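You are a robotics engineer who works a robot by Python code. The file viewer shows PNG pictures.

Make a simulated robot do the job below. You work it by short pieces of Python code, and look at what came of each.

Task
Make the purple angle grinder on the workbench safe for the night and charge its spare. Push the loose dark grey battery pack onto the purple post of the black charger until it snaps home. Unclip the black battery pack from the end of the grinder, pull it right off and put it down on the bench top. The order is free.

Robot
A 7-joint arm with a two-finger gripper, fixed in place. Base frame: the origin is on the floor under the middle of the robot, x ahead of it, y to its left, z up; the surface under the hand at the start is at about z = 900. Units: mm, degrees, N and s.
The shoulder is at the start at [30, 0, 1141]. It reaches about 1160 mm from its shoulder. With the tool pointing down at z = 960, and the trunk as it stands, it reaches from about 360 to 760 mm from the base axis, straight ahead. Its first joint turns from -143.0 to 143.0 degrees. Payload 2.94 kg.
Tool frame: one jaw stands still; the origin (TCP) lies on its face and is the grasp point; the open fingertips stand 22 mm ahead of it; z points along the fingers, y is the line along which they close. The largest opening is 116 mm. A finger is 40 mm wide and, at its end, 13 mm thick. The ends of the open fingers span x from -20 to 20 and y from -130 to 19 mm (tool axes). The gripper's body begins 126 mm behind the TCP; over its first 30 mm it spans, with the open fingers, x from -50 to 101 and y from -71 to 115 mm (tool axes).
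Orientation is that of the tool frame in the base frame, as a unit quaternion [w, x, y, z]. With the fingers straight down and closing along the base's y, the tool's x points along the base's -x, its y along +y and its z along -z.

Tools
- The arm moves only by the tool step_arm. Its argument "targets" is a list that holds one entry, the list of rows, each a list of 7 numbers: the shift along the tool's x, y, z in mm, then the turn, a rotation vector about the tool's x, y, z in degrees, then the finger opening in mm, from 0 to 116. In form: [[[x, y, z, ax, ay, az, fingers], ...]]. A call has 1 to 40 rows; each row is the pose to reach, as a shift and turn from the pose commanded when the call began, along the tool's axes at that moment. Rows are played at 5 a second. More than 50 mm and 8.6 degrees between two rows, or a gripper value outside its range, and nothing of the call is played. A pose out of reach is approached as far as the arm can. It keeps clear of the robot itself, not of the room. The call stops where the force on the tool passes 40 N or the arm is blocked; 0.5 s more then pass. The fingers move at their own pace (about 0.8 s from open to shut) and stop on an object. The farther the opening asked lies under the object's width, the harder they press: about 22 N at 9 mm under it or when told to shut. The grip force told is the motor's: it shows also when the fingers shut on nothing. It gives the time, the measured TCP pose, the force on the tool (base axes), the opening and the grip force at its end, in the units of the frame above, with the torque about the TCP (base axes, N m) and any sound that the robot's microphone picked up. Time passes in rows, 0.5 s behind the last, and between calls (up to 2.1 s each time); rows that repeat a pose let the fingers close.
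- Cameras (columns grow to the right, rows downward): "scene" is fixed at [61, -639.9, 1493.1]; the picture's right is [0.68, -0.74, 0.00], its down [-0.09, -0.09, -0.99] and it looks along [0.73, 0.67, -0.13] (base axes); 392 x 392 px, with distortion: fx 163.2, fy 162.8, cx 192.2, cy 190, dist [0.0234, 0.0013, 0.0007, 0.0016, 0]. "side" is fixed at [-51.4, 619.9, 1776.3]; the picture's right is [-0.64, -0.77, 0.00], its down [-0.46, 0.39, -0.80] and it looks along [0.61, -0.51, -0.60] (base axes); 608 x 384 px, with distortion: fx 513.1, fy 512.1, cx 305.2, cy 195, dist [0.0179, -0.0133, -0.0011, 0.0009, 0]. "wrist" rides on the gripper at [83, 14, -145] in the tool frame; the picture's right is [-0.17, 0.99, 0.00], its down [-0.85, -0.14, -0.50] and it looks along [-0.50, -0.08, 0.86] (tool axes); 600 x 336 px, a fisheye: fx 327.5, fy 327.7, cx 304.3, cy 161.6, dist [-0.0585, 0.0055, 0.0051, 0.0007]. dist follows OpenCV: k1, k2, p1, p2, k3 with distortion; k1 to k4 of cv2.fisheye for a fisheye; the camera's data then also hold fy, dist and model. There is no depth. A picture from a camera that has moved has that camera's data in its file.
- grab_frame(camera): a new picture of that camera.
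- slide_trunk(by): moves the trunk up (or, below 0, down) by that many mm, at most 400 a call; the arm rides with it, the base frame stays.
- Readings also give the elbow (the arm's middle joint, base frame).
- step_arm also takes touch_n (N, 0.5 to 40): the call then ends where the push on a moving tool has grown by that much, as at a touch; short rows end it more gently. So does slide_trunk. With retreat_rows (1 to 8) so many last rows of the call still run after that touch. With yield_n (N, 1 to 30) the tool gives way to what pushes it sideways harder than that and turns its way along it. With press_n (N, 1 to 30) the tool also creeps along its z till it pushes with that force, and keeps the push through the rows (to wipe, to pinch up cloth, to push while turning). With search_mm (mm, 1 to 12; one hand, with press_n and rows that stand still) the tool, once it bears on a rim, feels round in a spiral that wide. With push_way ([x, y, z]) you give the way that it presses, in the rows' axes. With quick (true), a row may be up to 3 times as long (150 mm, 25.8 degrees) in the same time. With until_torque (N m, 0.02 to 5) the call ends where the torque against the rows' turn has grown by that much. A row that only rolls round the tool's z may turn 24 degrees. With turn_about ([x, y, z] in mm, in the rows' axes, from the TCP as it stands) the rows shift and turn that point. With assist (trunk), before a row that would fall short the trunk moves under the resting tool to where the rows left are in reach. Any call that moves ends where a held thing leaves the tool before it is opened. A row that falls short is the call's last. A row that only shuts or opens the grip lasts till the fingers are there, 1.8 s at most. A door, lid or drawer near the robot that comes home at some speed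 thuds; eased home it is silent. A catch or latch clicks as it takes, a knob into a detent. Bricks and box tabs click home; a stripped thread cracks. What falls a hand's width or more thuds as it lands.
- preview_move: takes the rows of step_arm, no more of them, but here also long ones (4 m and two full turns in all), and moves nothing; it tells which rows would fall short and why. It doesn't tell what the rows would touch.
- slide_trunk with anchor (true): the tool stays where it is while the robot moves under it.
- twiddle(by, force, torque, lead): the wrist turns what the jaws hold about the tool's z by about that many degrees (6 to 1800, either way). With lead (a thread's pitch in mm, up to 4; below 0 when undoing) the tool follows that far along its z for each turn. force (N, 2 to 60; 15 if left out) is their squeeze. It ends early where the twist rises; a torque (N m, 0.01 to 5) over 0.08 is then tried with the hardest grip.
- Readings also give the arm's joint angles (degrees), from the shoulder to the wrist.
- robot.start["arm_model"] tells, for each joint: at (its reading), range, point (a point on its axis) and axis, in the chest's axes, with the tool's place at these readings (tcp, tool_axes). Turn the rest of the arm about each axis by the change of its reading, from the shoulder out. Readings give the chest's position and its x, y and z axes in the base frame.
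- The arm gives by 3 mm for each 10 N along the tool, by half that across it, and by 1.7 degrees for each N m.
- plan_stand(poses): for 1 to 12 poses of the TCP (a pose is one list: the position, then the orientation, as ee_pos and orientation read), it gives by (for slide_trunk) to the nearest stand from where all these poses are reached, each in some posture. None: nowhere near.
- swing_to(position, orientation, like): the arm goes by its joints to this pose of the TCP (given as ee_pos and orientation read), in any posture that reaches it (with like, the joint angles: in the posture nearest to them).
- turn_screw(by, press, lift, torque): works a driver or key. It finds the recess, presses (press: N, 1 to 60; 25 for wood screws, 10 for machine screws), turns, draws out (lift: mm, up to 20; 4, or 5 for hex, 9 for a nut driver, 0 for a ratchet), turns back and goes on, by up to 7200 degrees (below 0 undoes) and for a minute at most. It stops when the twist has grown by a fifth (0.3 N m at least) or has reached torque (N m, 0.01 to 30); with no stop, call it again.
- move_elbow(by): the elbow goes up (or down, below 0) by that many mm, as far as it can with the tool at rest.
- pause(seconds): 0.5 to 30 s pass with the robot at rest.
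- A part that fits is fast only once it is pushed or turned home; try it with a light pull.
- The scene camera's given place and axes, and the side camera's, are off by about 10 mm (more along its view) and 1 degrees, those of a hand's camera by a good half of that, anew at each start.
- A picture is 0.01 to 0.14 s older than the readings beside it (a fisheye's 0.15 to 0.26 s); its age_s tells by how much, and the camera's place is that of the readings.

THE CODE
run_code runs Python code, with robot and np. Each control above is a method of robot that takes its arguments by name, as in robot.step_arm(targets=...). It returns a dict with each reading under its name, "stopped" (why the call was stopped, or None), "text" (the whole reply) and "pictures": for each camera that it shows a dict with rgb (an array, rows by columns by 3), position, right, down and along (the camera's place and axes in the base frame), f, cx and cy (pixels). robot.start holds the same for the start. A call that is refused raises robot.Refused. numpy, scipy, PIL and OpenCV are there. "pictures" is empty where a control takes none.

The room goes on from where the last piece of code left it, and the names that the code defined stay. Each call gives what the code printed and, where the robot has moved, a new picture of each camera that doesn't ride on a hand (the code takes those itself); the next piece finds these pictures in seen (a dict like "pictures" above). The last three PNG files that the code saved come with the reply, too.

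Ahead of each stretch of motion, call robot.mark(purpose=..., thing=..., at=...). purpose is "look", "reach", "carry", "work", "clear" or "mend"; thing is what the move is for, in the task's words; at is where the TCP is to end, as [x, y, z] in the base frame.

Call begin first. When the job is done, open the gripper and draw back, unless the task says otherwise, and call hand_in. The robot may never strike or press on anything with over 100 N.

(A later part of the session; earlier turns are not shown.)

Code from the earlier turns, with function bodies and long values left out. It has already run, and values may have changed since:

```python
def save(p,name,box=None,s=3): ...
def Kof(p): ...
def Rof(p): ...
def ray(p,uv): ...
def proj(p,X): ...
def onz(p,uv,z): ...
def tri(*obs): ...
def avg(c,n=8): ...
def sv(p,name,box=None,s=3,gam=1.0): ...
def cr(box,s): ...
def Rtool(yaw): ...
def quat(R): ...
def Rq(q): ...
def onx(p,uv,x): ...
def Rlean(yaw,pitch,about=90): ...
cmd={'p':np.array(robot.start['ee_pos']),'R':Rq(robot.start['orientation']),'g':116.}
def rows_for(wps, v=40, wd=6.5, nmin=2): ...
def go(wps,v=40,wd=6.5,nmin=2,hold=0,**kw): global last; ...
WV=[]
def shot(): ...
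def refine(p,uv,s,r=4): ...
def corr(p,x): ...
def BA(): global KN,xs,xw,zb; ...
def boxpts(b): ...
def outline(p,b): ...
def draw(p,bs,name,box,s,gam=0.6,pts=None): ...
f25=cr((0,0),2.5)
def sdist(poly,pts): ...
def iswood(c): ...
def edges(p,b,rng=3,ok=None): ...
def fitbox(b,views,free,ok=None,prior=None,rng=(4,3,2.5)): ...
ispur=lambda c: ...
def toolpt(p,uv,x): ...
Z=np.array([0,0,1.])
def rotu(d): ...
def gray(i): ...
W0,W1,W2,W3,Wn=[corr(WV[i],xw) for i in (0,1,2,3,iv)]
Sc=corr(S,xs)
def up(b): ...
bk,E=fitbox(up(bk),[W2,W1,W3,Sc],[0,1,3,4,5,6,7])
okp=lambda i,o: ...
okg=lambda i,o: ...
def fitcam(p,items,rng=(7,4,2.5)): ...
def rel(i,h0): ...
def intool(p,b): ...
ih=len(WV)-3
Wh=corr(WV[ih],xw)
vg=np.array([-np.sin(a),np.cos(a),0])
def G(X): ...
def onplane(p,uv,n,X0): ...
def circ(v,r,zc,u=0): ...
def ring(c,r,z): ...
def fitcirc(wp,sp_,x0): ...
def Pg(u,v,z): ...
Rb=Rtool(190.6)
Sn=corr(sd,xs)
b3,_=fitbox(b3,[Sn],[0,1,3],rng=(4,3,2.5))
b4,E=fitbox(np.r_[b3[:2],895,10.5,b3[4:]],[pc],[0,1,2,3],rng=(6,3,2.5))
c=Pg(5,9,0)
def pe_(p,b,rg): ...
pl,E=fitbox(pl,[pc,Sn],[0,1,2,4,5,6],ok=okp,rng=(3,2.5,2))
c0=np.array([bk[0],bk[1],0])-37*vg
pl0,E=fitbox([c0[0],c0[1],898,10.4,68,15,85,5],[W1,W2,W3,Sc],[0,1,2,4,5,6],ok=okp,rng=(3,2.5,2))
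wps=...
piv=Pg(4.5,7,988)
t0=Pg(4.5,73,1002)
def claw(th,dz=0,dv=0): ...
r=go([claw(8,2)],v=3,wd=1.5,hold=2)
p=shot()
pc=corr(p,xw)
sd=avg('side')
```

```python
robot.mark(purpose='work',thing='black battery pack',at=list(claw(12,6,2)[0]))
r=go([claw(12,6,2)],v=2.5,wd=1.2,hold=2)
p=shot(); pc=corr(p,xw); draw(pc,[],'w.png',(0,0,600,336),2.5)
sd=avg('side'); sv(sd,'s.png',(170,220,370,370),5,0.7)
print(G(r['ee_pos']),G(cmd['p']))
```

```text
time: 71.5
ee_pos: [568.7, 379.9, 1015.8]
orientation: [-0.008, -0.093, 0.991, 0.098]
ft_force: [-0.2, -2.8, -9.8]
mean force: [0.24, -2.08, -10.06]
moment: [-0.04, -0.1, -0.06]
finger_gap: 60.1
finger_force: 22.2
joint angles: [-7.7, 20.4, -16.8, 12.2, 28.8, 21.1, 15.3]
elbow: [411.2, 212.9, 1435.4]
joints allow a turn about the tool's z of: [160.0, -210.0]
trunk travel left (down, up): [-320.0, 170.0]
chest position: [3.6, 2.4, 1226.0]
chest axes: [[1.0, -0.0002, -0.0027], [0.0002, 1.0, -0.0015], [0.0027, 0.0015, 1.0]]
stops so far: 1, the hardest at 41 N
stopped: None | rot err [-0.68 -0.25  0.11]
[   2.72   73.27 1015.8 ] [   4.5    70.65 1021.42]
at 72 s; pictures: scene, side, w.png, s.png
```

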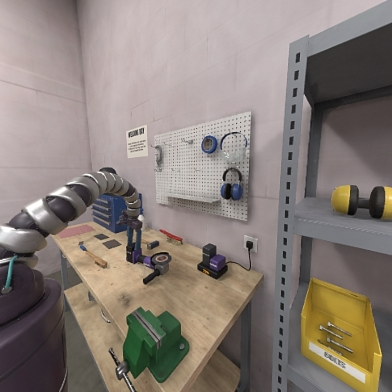

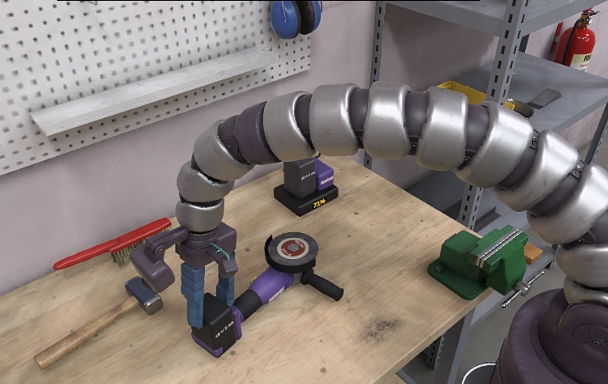

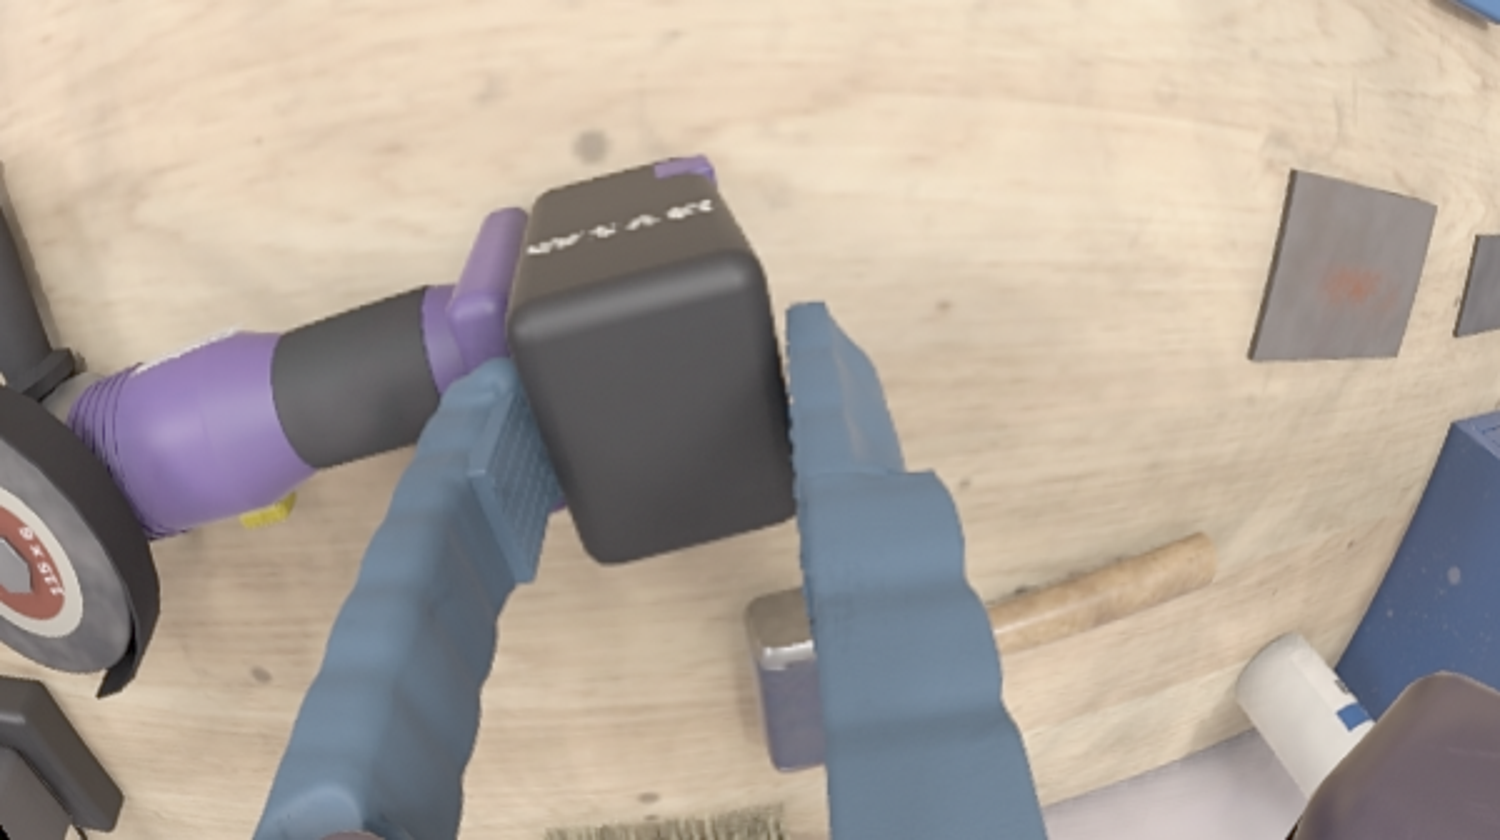

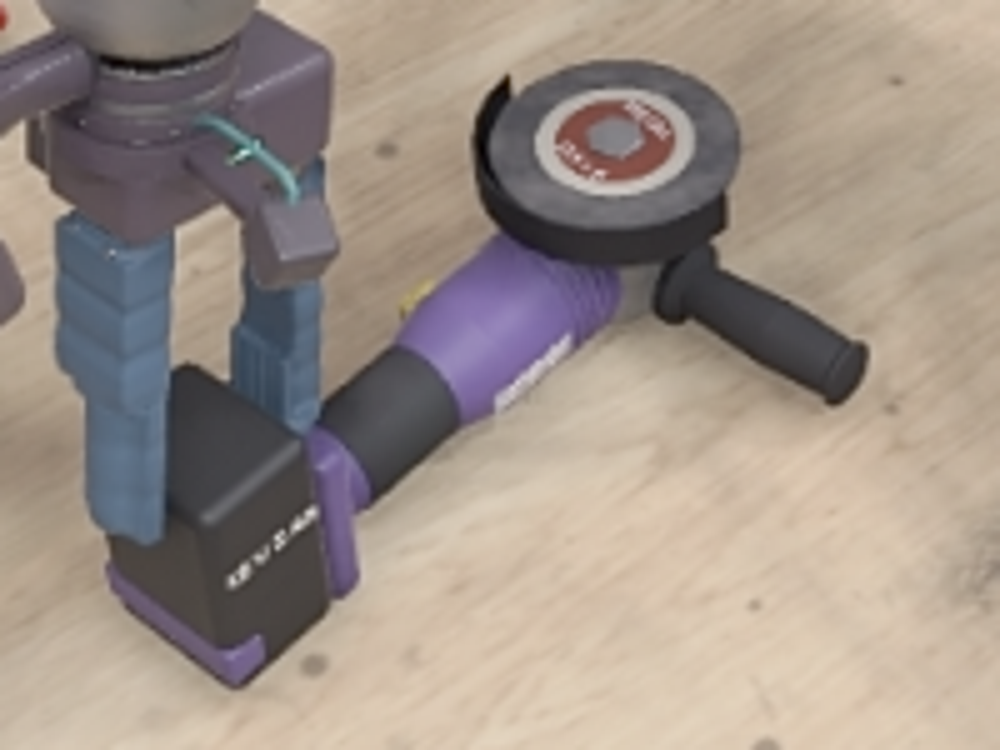

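```python
robot.mark(purpose='mend',thing='black battery pack',at=list(Pg(4,-3,1009)))
r=go([(Pg(4,76,1020),rotu(12)@Rb,72)],nmin=2)
wps=[(Pg(4,73,1044),rotu(12)@Rb,76),(Pg(4,-6,1039),rotu(20)@Rb,84),(Pg(4,-10,1022),rotu(22)@Rb,84),(Pg(4,-4,1011),rotu(22)@Rb,84)]
r=go(wps,v=16,wd=4,hold=1)
p=shot(); pc=corr(p,xw); draw(pc,[],'w.png',(0,0,600,336),2.5)
sd=avg('side'); sv(sd,'s.png',(170,220,370,370),5,0.7)
print(G(r['ee_pos']),G(cmd['p']))
```

```text
time: 72.5
ee_pos: [567.8, 384.6, 1017.7]
orientation: [-0.008, -0.091, 0.99, 0.104]
ft_force: [0.4, 0.2, 0.0]
moment: [-0.02, 0.0, 0.01]
finger_gap: 71.9
finger_force: 0.0
joint angles: [-7.9, 20.4, -16.7, 12.1, 29.2, 21.1, 15.5]
elbow: [414.7, 214.6, 1436.1]
joints allow a turn about the tool's z of: [150.0, -210.0]
trunk travel left (down, up): [-320.0, 170.0]
chest position: [3.4, 1.1, 1225.9]
chest axes: [[1.0, 0.0001, -0.0021], [-0.0001, 1.0, -0.0012], [0.0021, 0.0012, 1.0]]
stops so far: 1, the hardest at 41 N
stopped: None | rot err [ 0.01 -0.16 -0.11]
time: 75.2
ee_pos: [583.8, 302.1, 1011.0]
orientation: [-0.016, -0.089, 0.978, 0.19]
ft_force: [0.2, -6.3, 3.6]
moment: [0.01, 0.05, 0.03]
finger_gap: 82.4
finger_force: 0.0
joint angles: [-6.3, 19.1, -9.6, 16.8, 39.3, 18.6, -10.6]
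elbow: [441.6, 133.9, 1446.7]
joints allow a turn about the tool's z of: [180.0, -160.0]
trunk travel left (down, up): [-320.0, 170.0]
chest position: [2.7, -0.4, 1226.6]
chest axes: [[1.0, -0.0004, -0.002], [0.0004, 1.0, 0.0], [0.002, 0.0, 1.0]]
stops so far: 1, the hardest at 41 N
stopped: None | rot err [-0.   -0.11 -0.22]
[   3.39   -5.98 1011.  ] [   4.   -4. 1011.]
at 75 s; pictures: scene, side, w.png, s.png
```

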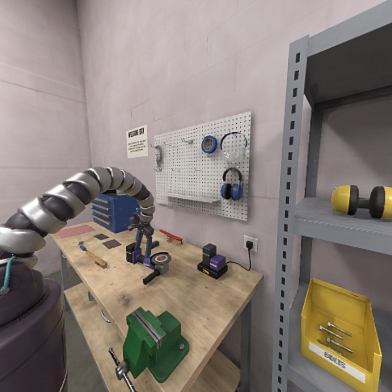

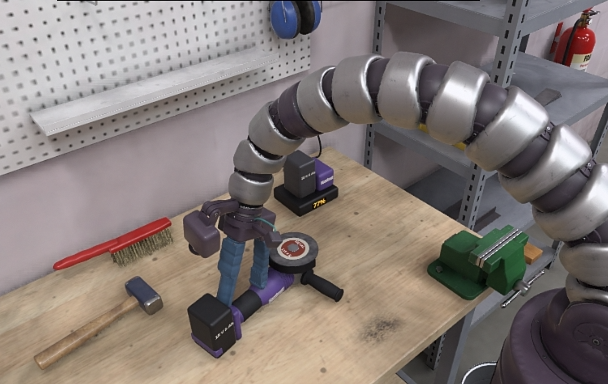

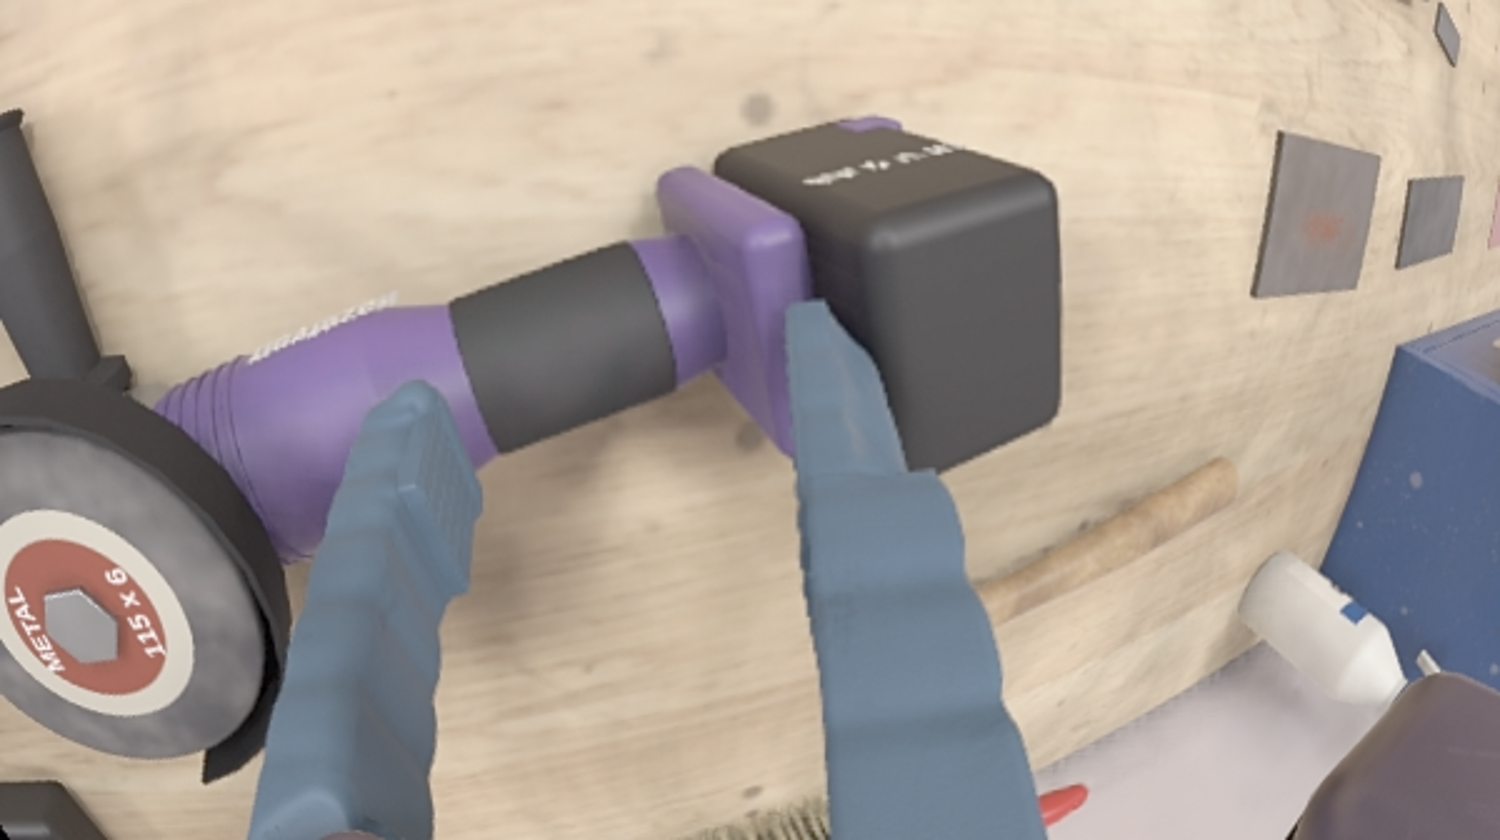

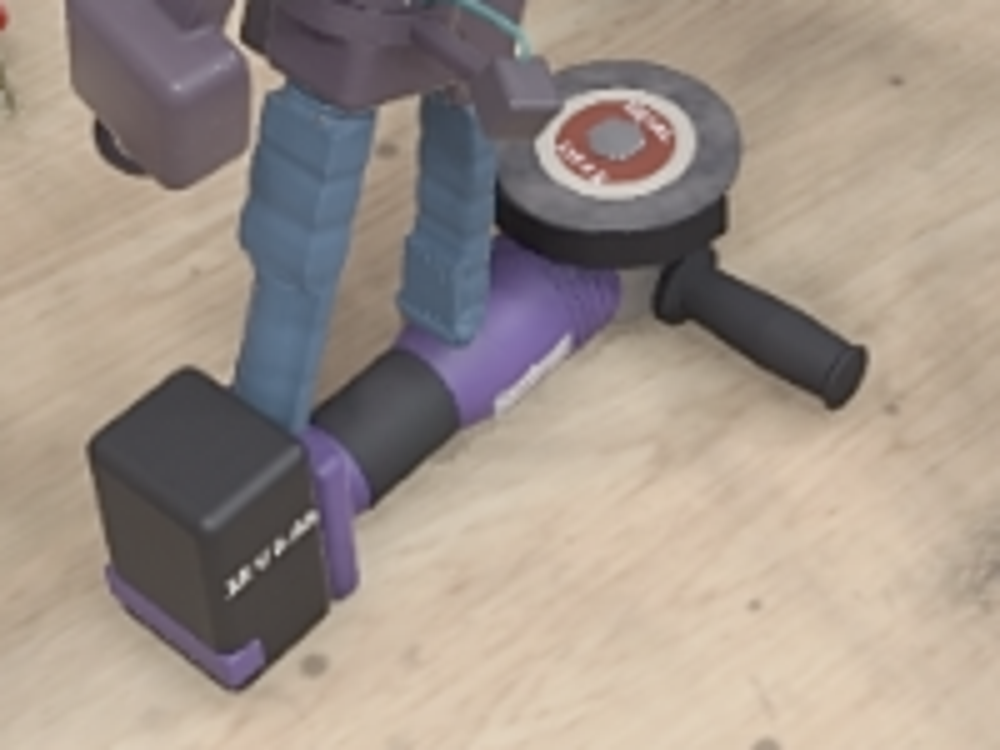

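```python
robot.mark(purpose='work',thing='black battery pack',at=list(Pg(3,2,1008)))
r=go([(Pg(3,-1,998),rotu(27.5)@Rb,84)],nmin=5,hold=1)
print(G(r['ee_pos']),G(cmd['p']))
if not r['stopped'] and 'heard' not in r['text'] and r['ft_force'][2]>22:
    r=go([(Pg(3,7,998),rotu(27.5)@Rb,106)],nmin=6,hold=3)
p=shot(); pc=corr(p,xw); draw(pc,[],'w.png',(0,0,600,336),2.5)
sd=avg('side'); sv(sd,'s.png',(170,220,370,370),5,0.7)
print(G(r['ee_pos']),G(cmd['p']))
```

```text
time: 76.9
ee_pos: [583.8, 302.1, 1008.3]
orientation: [-0.012, -0.088, 0.977, 0.196]
ft_force: [-0.4, -4.3, 34.2]
moment: [-2.55, -0.37, -0.04]
finger_gap: 82.4
finger_force: 0.0
joint angles: [-6.6, 19.1, -9.1, 17.0, 39.9, 18.2, -11.9]
elbow: [441.9, 134.1, 1443.2]
joints allow a turn about the tool's z of: [190.0, -150.0]
trunk travel left (down, up): [-320.0, 170.0]
chest position: [0.9, -1.3, 1225.8]
chest axes: [[1.0, 0.0001, -0.0001], [-0.0001, 1.0, 0.0007], [0.0001, -0.0007, 1.0]]
stops so far: 1, the hardest at 41 N
stopped: None | rot err [-4.68 -1.45 -0.45]
[   3.39   -5.98 1008.3 ] [  3.  -1. 998.]
time: 79.1
ee_pos: [581.9, 307.7, 1010.0]
orientation: [-0.013, -0.088, 0.977, 0.193]
ft_force: [-1.8, -11.9, 34.3]
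mean force: [-1.35, -11.58, 33.51]
moment: [-2.81, -0.42, -0.06]
finger_gap: 87.6
finger_force: 0.1
joint angles: [-6.9, 19.2, -9.4, 16.8, 39.6, 18.3, -10.6]
elbow: [440.1, 138.7, 1441.0]
joints allow a turn about the tool's z of: [190.0, -150.0]
trunk travel left (down, up): [-320.0, 170.0]
chest position: [0.2, -1.6, 1225.4]
chest axes: [[1.0, -0.0001, -0.0001], [0.0001, 1.0, 0.0014], [0.0001, -0.0014, 1.0]]
stops so far: 1, the hardest at 41 N
stopped: None | rot err [-5.03 -1.37 -0.42]
[   2.54   -0.13 1010.  ] [  3.   7. 998.]
at 80 s; pictures: scene, side, w.png, s.png
```

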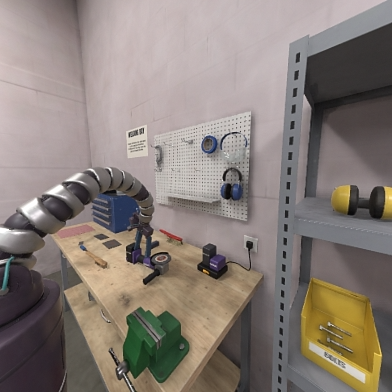

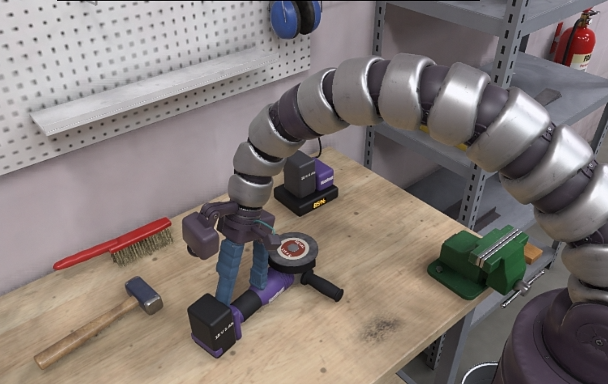

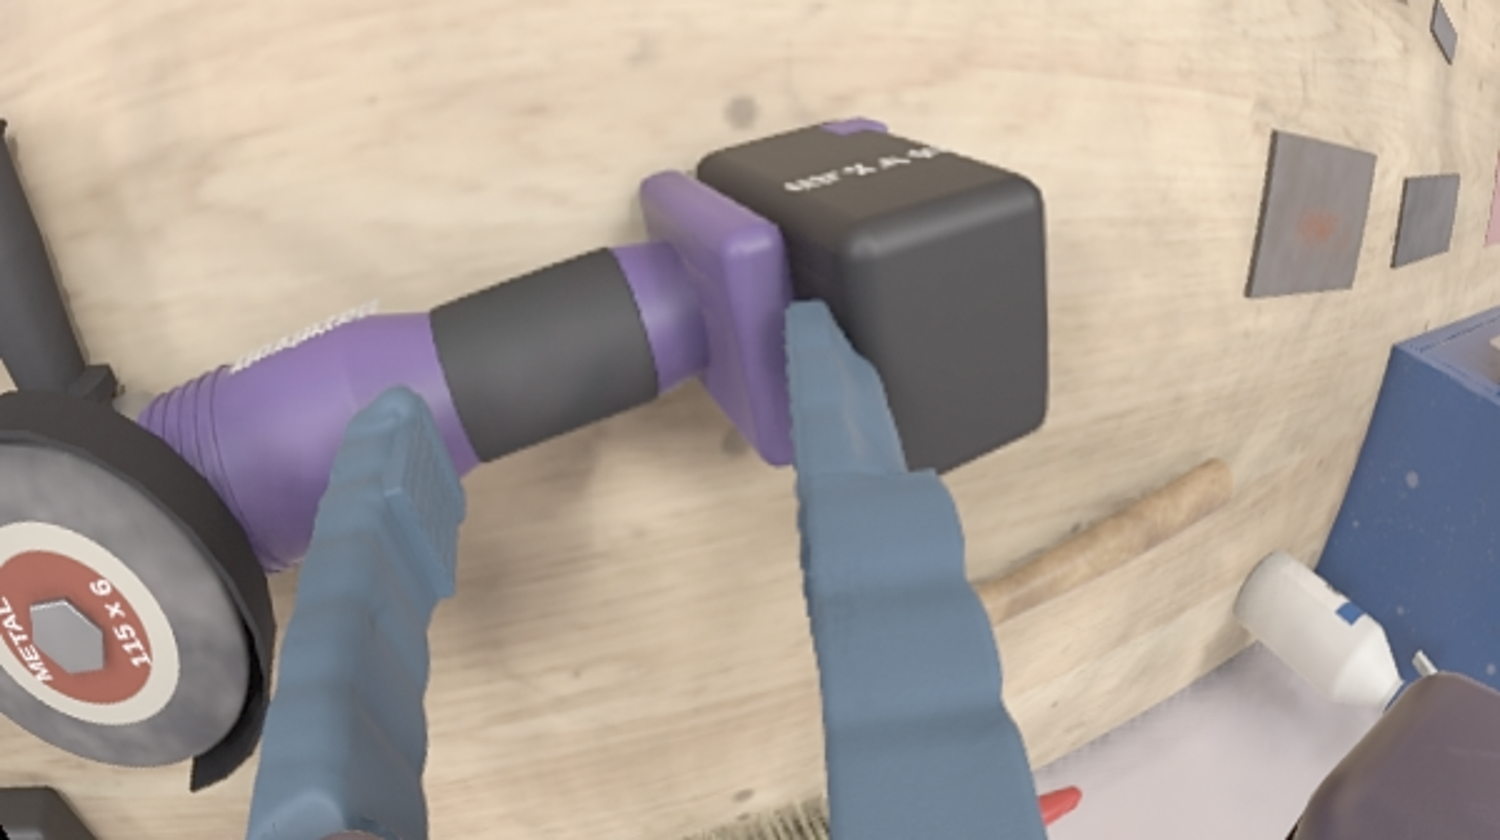

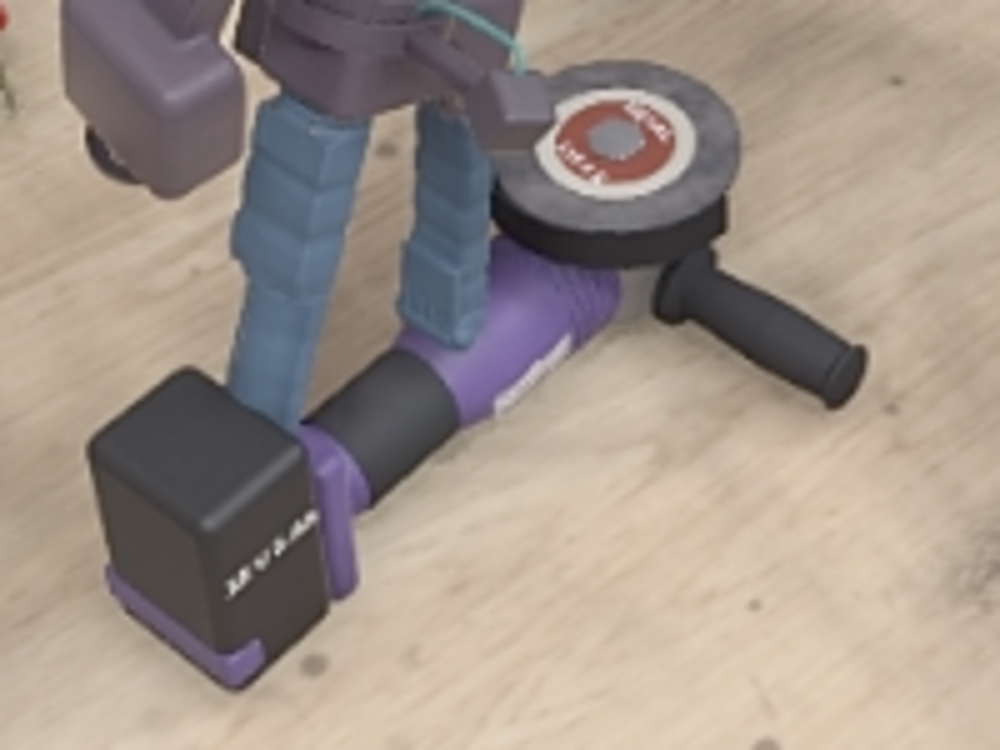

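```python
robot.mark(purpose='work',thing='black battery pack',at=list(Pg(3,5,1009)))
r=go([(Pg(3,15,998),rotu(27.5)@Rb,106)],nmin=2,hold=3)
p=shot(); pc=corr(p,xw); draw(pc,[],'w.png',(0,0,600,336),2.5)
sd=avg('side'); sv(sd,'s.png',(170,220,370,370),5,0.7)
print(G(r['ee_pos']),G(cmd['p']))
```

```text
time: 81.0
ee_pos: [581.1, 315.6, 1009.4]
orientation: [-0.013, -0.088, 0.977, 0.194]
ft_force: [0.9, -11.3, 33.3]
mean force: [1.12, -11.33, 33.8]
moment: [-2.83, -0.43, -0.14]
finger_gap: 87.6
finger_force: 0.0
joint angles: [-7.3, 19.3, -9.6, 16.6, 39.7, 18.3, -9.8]
elbow: [440.5, 141.0, 1442.2]
joints allow a turn about the tool's z of: [180.0, -180.0]
trunk travel left (down, up): [-320.0, 170.0]
chest position: [0.4, -1.4, 1225.4]
chest axes: [[1.0, 0.0, -0.0003], [0.0, 1.0, 0.0013], [0.0003, -0.0013, 1.0]]
stops so far: 1, the hardest at 41 N
stopped: None | rot err [-4.92 -1.36 -0.42]
[   3.19    7.79 1009.4 ] [  3.  15. 998.]
at 82 s; pictures: scene, side, w.png, s.png
```

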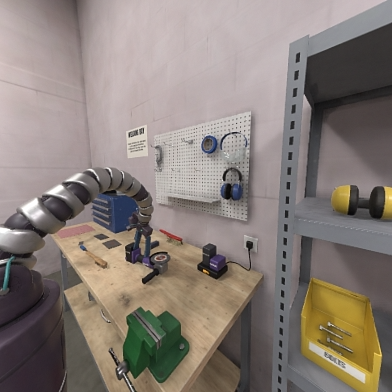

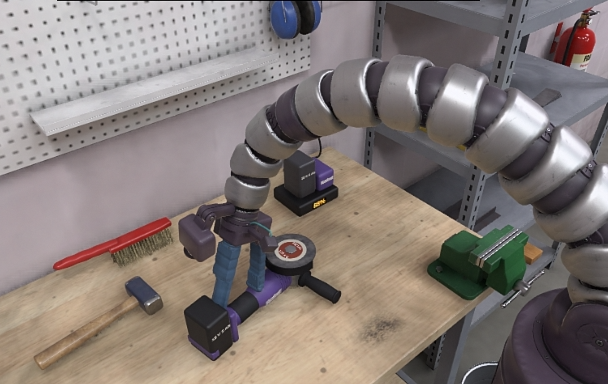

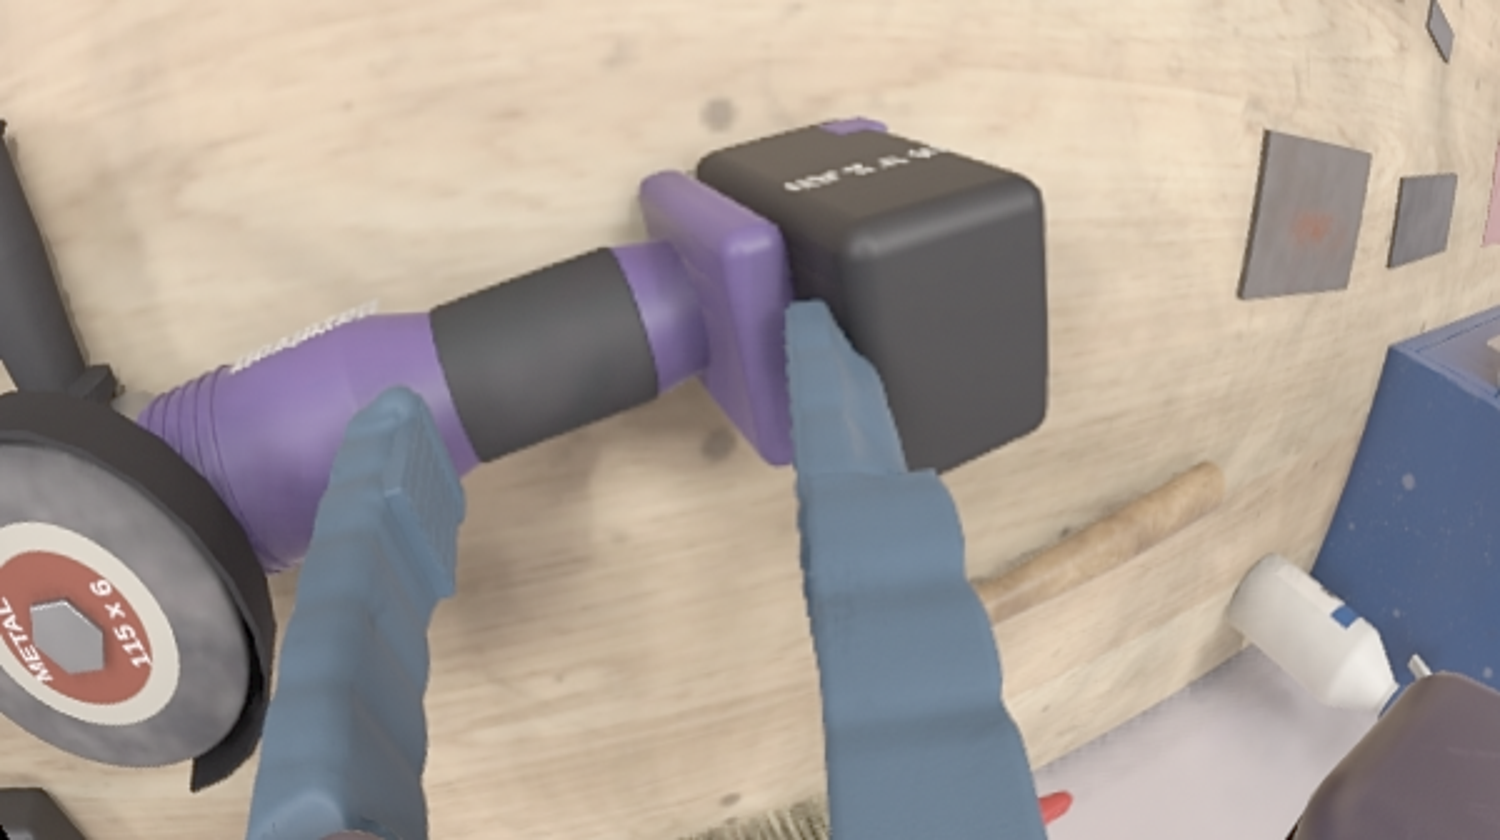

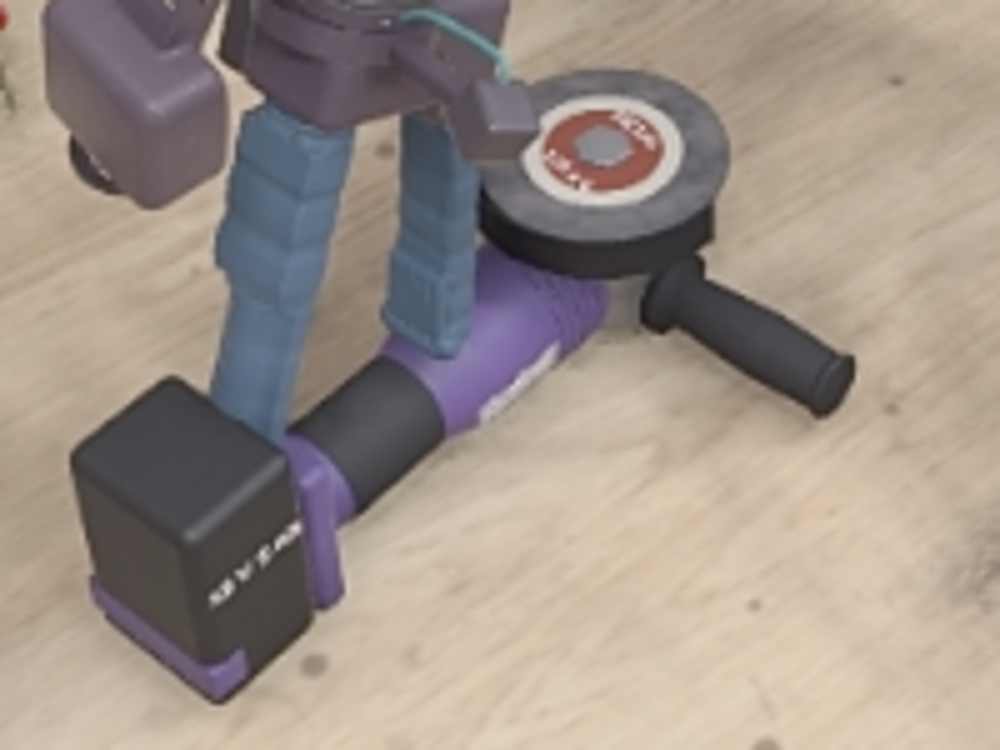

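```python
obs={'near-left':[(Wh,(1368,183)),(corr(WV[2],xw),(757,720)),(pc,(1268,130))],
 'near-right':[(Wh,(1316,366)),(corr(WV[2],xw),(607,714)),(pc,(1239,298))],
 'far-right':[(Wh,(1473,382)),(corr(WV[2],xw),(625,824)),(pc,(1350,290))],
 'far-left':[(corr(WV[2],xw),(751,832)),(pc,(1371,154))]}
SP={}
for k,l in obs.items():
    pts=[onz(p_,f25(*uv),zb if 'near' in k else zb+3) for p_,uv in l]; SP[k]=np.mean(pts,0); print(k,np.array(pts)[:,:2].round(0).tolist(),G(SP[k]))
sv(WV[2],'w.png',(230,275,320,336),10,0.8); sv(WV[ih],'c.png',(510,60,600,165),9,0.8)
for pit in (0,10,15,20,30):
    print(pit,[robot.plan_stand(poses=[list(Pg(u,v,1005))+quat(Rlean(190.6,pit,100.6)),list(Pg(u,v,1060))+quat(Rlean(190.6,pit,100.6))])['text'] for u,v in ((0,290),(30,290),(-20,280))])
```

```text
near-left [[528.0, 646.0], [528.0, 654.0], [528.0, 652.0]] [ 11.94 346.84 898.09]
near-right [[628.0, 644.0], [627.0, 653.0], [628.0, 649.0]] [109.72 327.01 898.09]
far-right [[631.0, 793.0], [634.0, 807.0], [635.0, 807.0]] [143.19 476.6  901.09]
far-left [[532.0, 812.0], [534.0, 798.0]] [ 44.81 498.15 901.09]
0 ['by: None', 'by: None', 'by: None']
10 ['by: 100.0', 'by: None', 'by: 100.0']
15 ['by: 100.0', 'by: None', 'by: 0.0']
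20 ['by: 100.0', 'by: 100.0', 'by: 0.0']
30 ['by: 0.0', 'by: 0.0', 'by: 0.0']
at 84 s; pictures: scene, side, w.png, c.png
```

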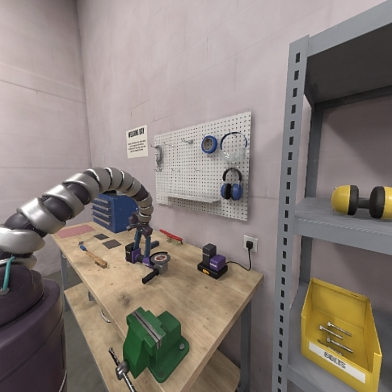

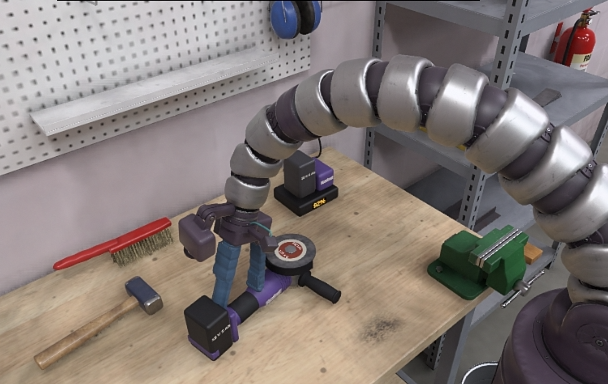

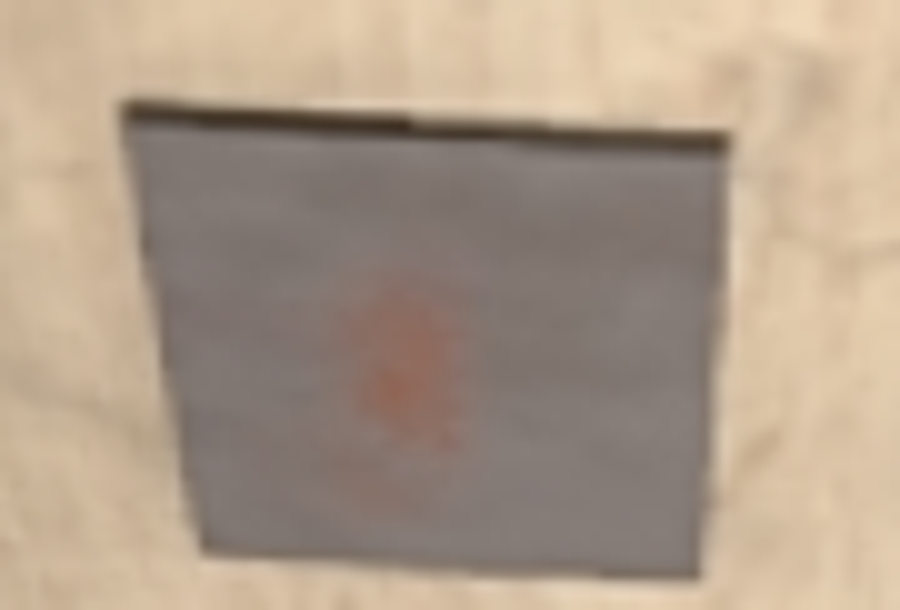

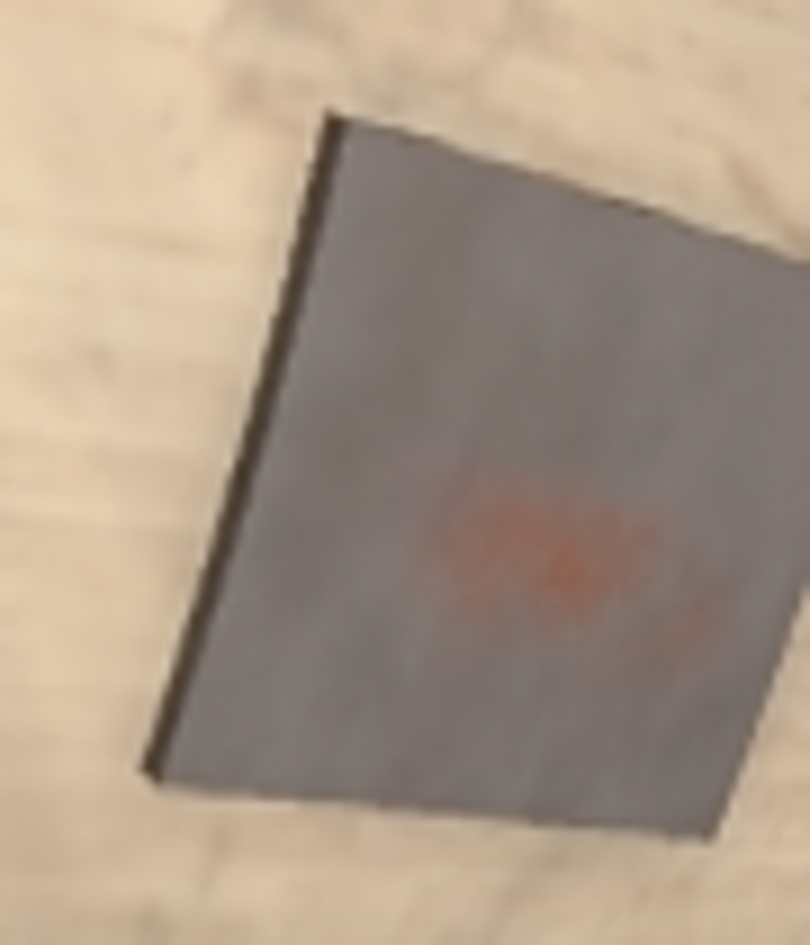

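```python
wps=[(Pg(3,2,1012),rotu(22)@Rb,84),(Pg(3,-2,1040),rotu(19)@Rb,82),(Pg(4,45,1047),rotu(7)@Rb,78),(Pg(4,85,1038),Rb,74),(Pg(4,83.5,1018),Rb,69),(Pg(4,81.5,1005),Rb,64)]
robot.mark(purpose='mend',thing='black battery pack',at=list(Pg(4,81,1002)))
r=go(wps,v=16,wd=4)
print(G(r['ee_pos']))
r=go([(Pg(4,81,1001.5),Rb,60)],nmin=2)
r=go([(Pg(4,81,1001.5),Rb,40)],nmin=1,hold=2)
p=shot(); pc=corr(p,xw); draw(pc,[],'w.png',(0,0,600,336),2.5)
sd=avg('side'); sv(sd,'s.png',(170,220,370,370),5,0.7)
print(G(r['ee_pos']))
```

```text
time: 87.7
ee_pos: [567.0, 390.2, 1002.8]
orientation: [0.001, -0.091, 0.996, 0.001]
ft_force: [-0.1, 0.0, 0.3]
moment: [0.01, 0.0, 0.01]
finger_gap: 63.7
finger_force: 0.0
joint angles: [-8.5, 23.2, -19.4, 7.6, 12.9, 25.3, 32.0]
elbow: [413.3, 246.8, 1404.5]
joints allow a turn about the tool's z of: [140.0, -210.0]
trunk travel left (down, up): [-320.0, 170.0]
chest position: [2.6, 0.8, 1225.7]
chest axes: [[1.0, 0.0, -0.0021], [0.0, 1.0, -0.0014], [0.0021, 0.0014, 1.0]]
stops so far: 1, the hardest at 41 N
stopped: None | rot err [ 0.12 -0.1  -0.16]
[   2.92   83.71 1002.8 ]
time: 88.5
ee_pos: [567.4, 387.6, 1002.8]
orientation: [0.0, -0.091, 0.996, -0.004]
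ft_force: [-1.1, -0.6, 5.6]
moment: [-0.4, -0.04, 0.01]
finger_gap: 60.4
finger_force: 2.2
joint angles: [-8.7, 23.5, -19.3, 7.3, 11.9, 25.6, 32.6]
elbow: [411.4, 250.6, 1401.6]
joints allow a turn about the tool's z of: [140.0, -210.0]
trunk travel left (down, up): [-320.0, 170.0]
chest position: [2.2, 0.4, 1225.8]
chest axes: [[1.0, 0.0, -0.0017], [0.0, 1.0, -0.0012], [0.0017, 0.0012, 1.0]]
stops so far: 1, the hardest at 41 N
stopped: None | rot err [-0.46 -0.04 -0.16]
time: 89.7
ee_pos: [567.4, 387.4, 1002.8]
orientation: [0.001, -0.092, 0.996, -0.005]
ft_force: [-0.3, 0.0, 7.9]
mean force: [-0.2, 0.33, 7.39]
moment: [-0.39, -0.09, 0.12]
finger_gap: 57.7
finger_force: 22.1
joint angles: [-8.8, 23.5, -19.3, 7.2, 11.7, 25.7, 32.6]
elbow: [411.4, 250.6, 1401.6]
joints allow a turn about the tool's z of: [140.0, -210.0]
trunk travel left (down, up): [-320.0, 170.0]
chest position: [2.1, 0.4, 1225.7]
chest axes: [[1.0, 0.0, -0.0016], [0.0, 1.0, -0.0012], [0.0016, 0.0012, 1.0]]
stops so far: 1, the hardest at 41 N
stopped: None | rot err [-0.56 -0.17 -0.05]
[   2.81   80.88 1002.8 ]
at 90 s; pictures: scene, side, w.png, s.png
```

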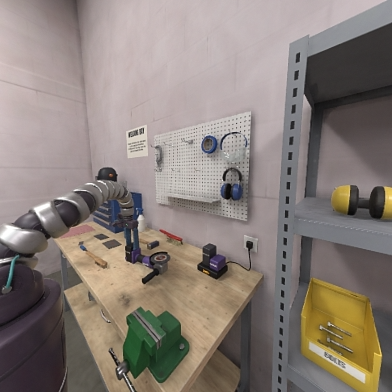

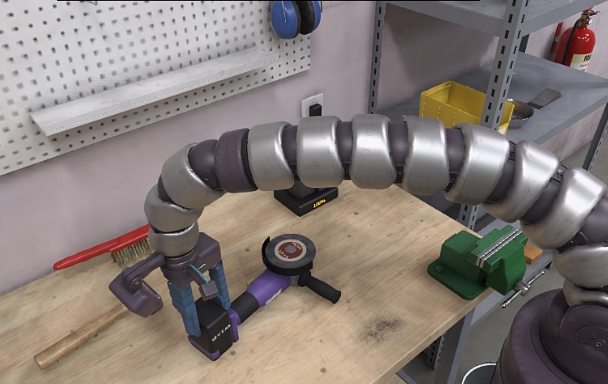

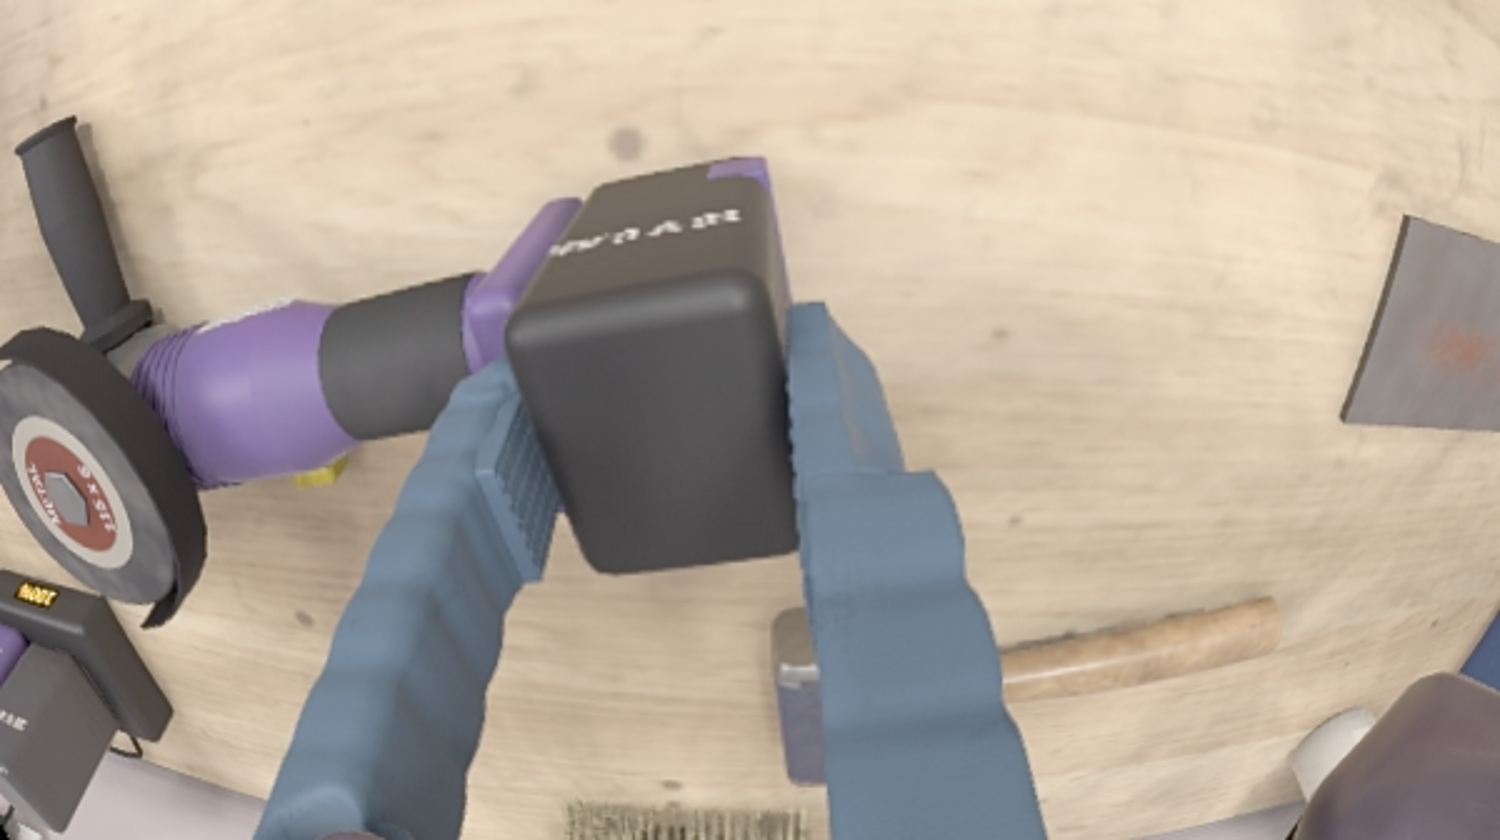

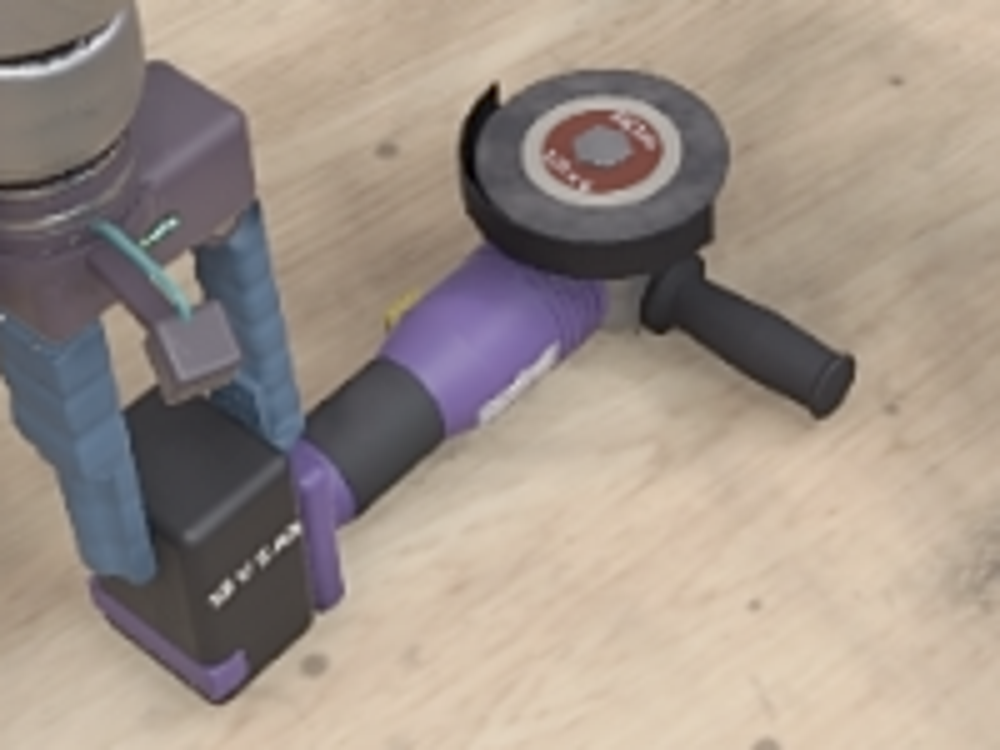

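```python
robot.mark(purpose='work',thing='black battery pack',at=list(Pg(4,81,1008)))
r=go([(Pg(3,81,992.5),rotu(5)@Rb,40)],nmin=4,hold=1)
print(G(r['ee_pos'])); p1_=shot()
if not r['stopped'] and 'heard' not in r['text']:
    r=go([(Pg(4,81,1005),rotu(2.2)@Rb,40),(Pg(4,81,1008.5),rotu(1.3)@Rb,40)],nmin=3,hold=2)
p=shot(); pc=corr(p,xw); draw(pc,[],'w.png',(0,0,600,336),2.5); sv(p1_,'c.png',None,2.5,0.6)
sd=avg('side'); sv(sd,'s.png',(170,220,370,370),5,0.7)
print(G(r['ee_pos']))
```

```text
time: 90.8
ee_pos: [567.4, 387.3, 1003.0]
orientation: [0.001, -0.092, 0.996, 0.0]
ft_force: [-3.1, 7.5, 26.3]
moment: [-2.87, 0.09, 0.53]
finger_gap: 57.7
finger_force: 21.7
joint angles: [-8.3, 23.5, -19.3, 7.3, 12.3, 25.5, 32.0]
elbow: [412.7, 248.1, 1401.2]
joints allow a turn about the tool's z of: [150.0, -210.0]
trunk travel left (down, up): [-320.0, 170.0]
chest position: [0.2, 2.3, 1225.8]
chest axes: [[1.0, 0.0005, -0.0004], [-0.0005, 1.0, -0.0016], [0.0004, 0.0016, 1.0]]
stops so far: 1, the hardest at 41 N
stopped: None | rot err [-4.91 -1.02 -0.05]
[   2.79   80.78 1003.  ]
time: 92.0
ee_pos: [566.0, 388.5, 1002.7]
orientation: [-0.006, -0.095, 0.996, 0.001]
ft_force: [1.8, -1.3, -7.6]
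mean force: [0.52, -0.16, -7.34]
moment: [-0.53, 0.21, 0.25]
finger_gap: 57.7
finger_force: 22.1
joint angles: [-8.2, 23.4, -19.3, 7.2, 13.0, 25.8, 31.3]
elbow: [414.4, 244.4, 1403.6]
joints allow a turn about the tool's z of: [150.0, -210.0]
trunk travel left (down, up): [-320.0, 170.0]
chest position: [3.9, 1.6, 1225.0]
chest axes: [[1.0, -0.0002, -0.0026], [0.0002, 1.0, -0.0017], [0.0026, 0.0017, 1.0]]
stops so far: 1, the hardest at 41 N
stopped: None | rot err [-1.23  0.45  0.3 ]
[   1.63   82.22 1002.7 ]
at 92 s; pictures: scene, side, w.png, c.png, s.png
```

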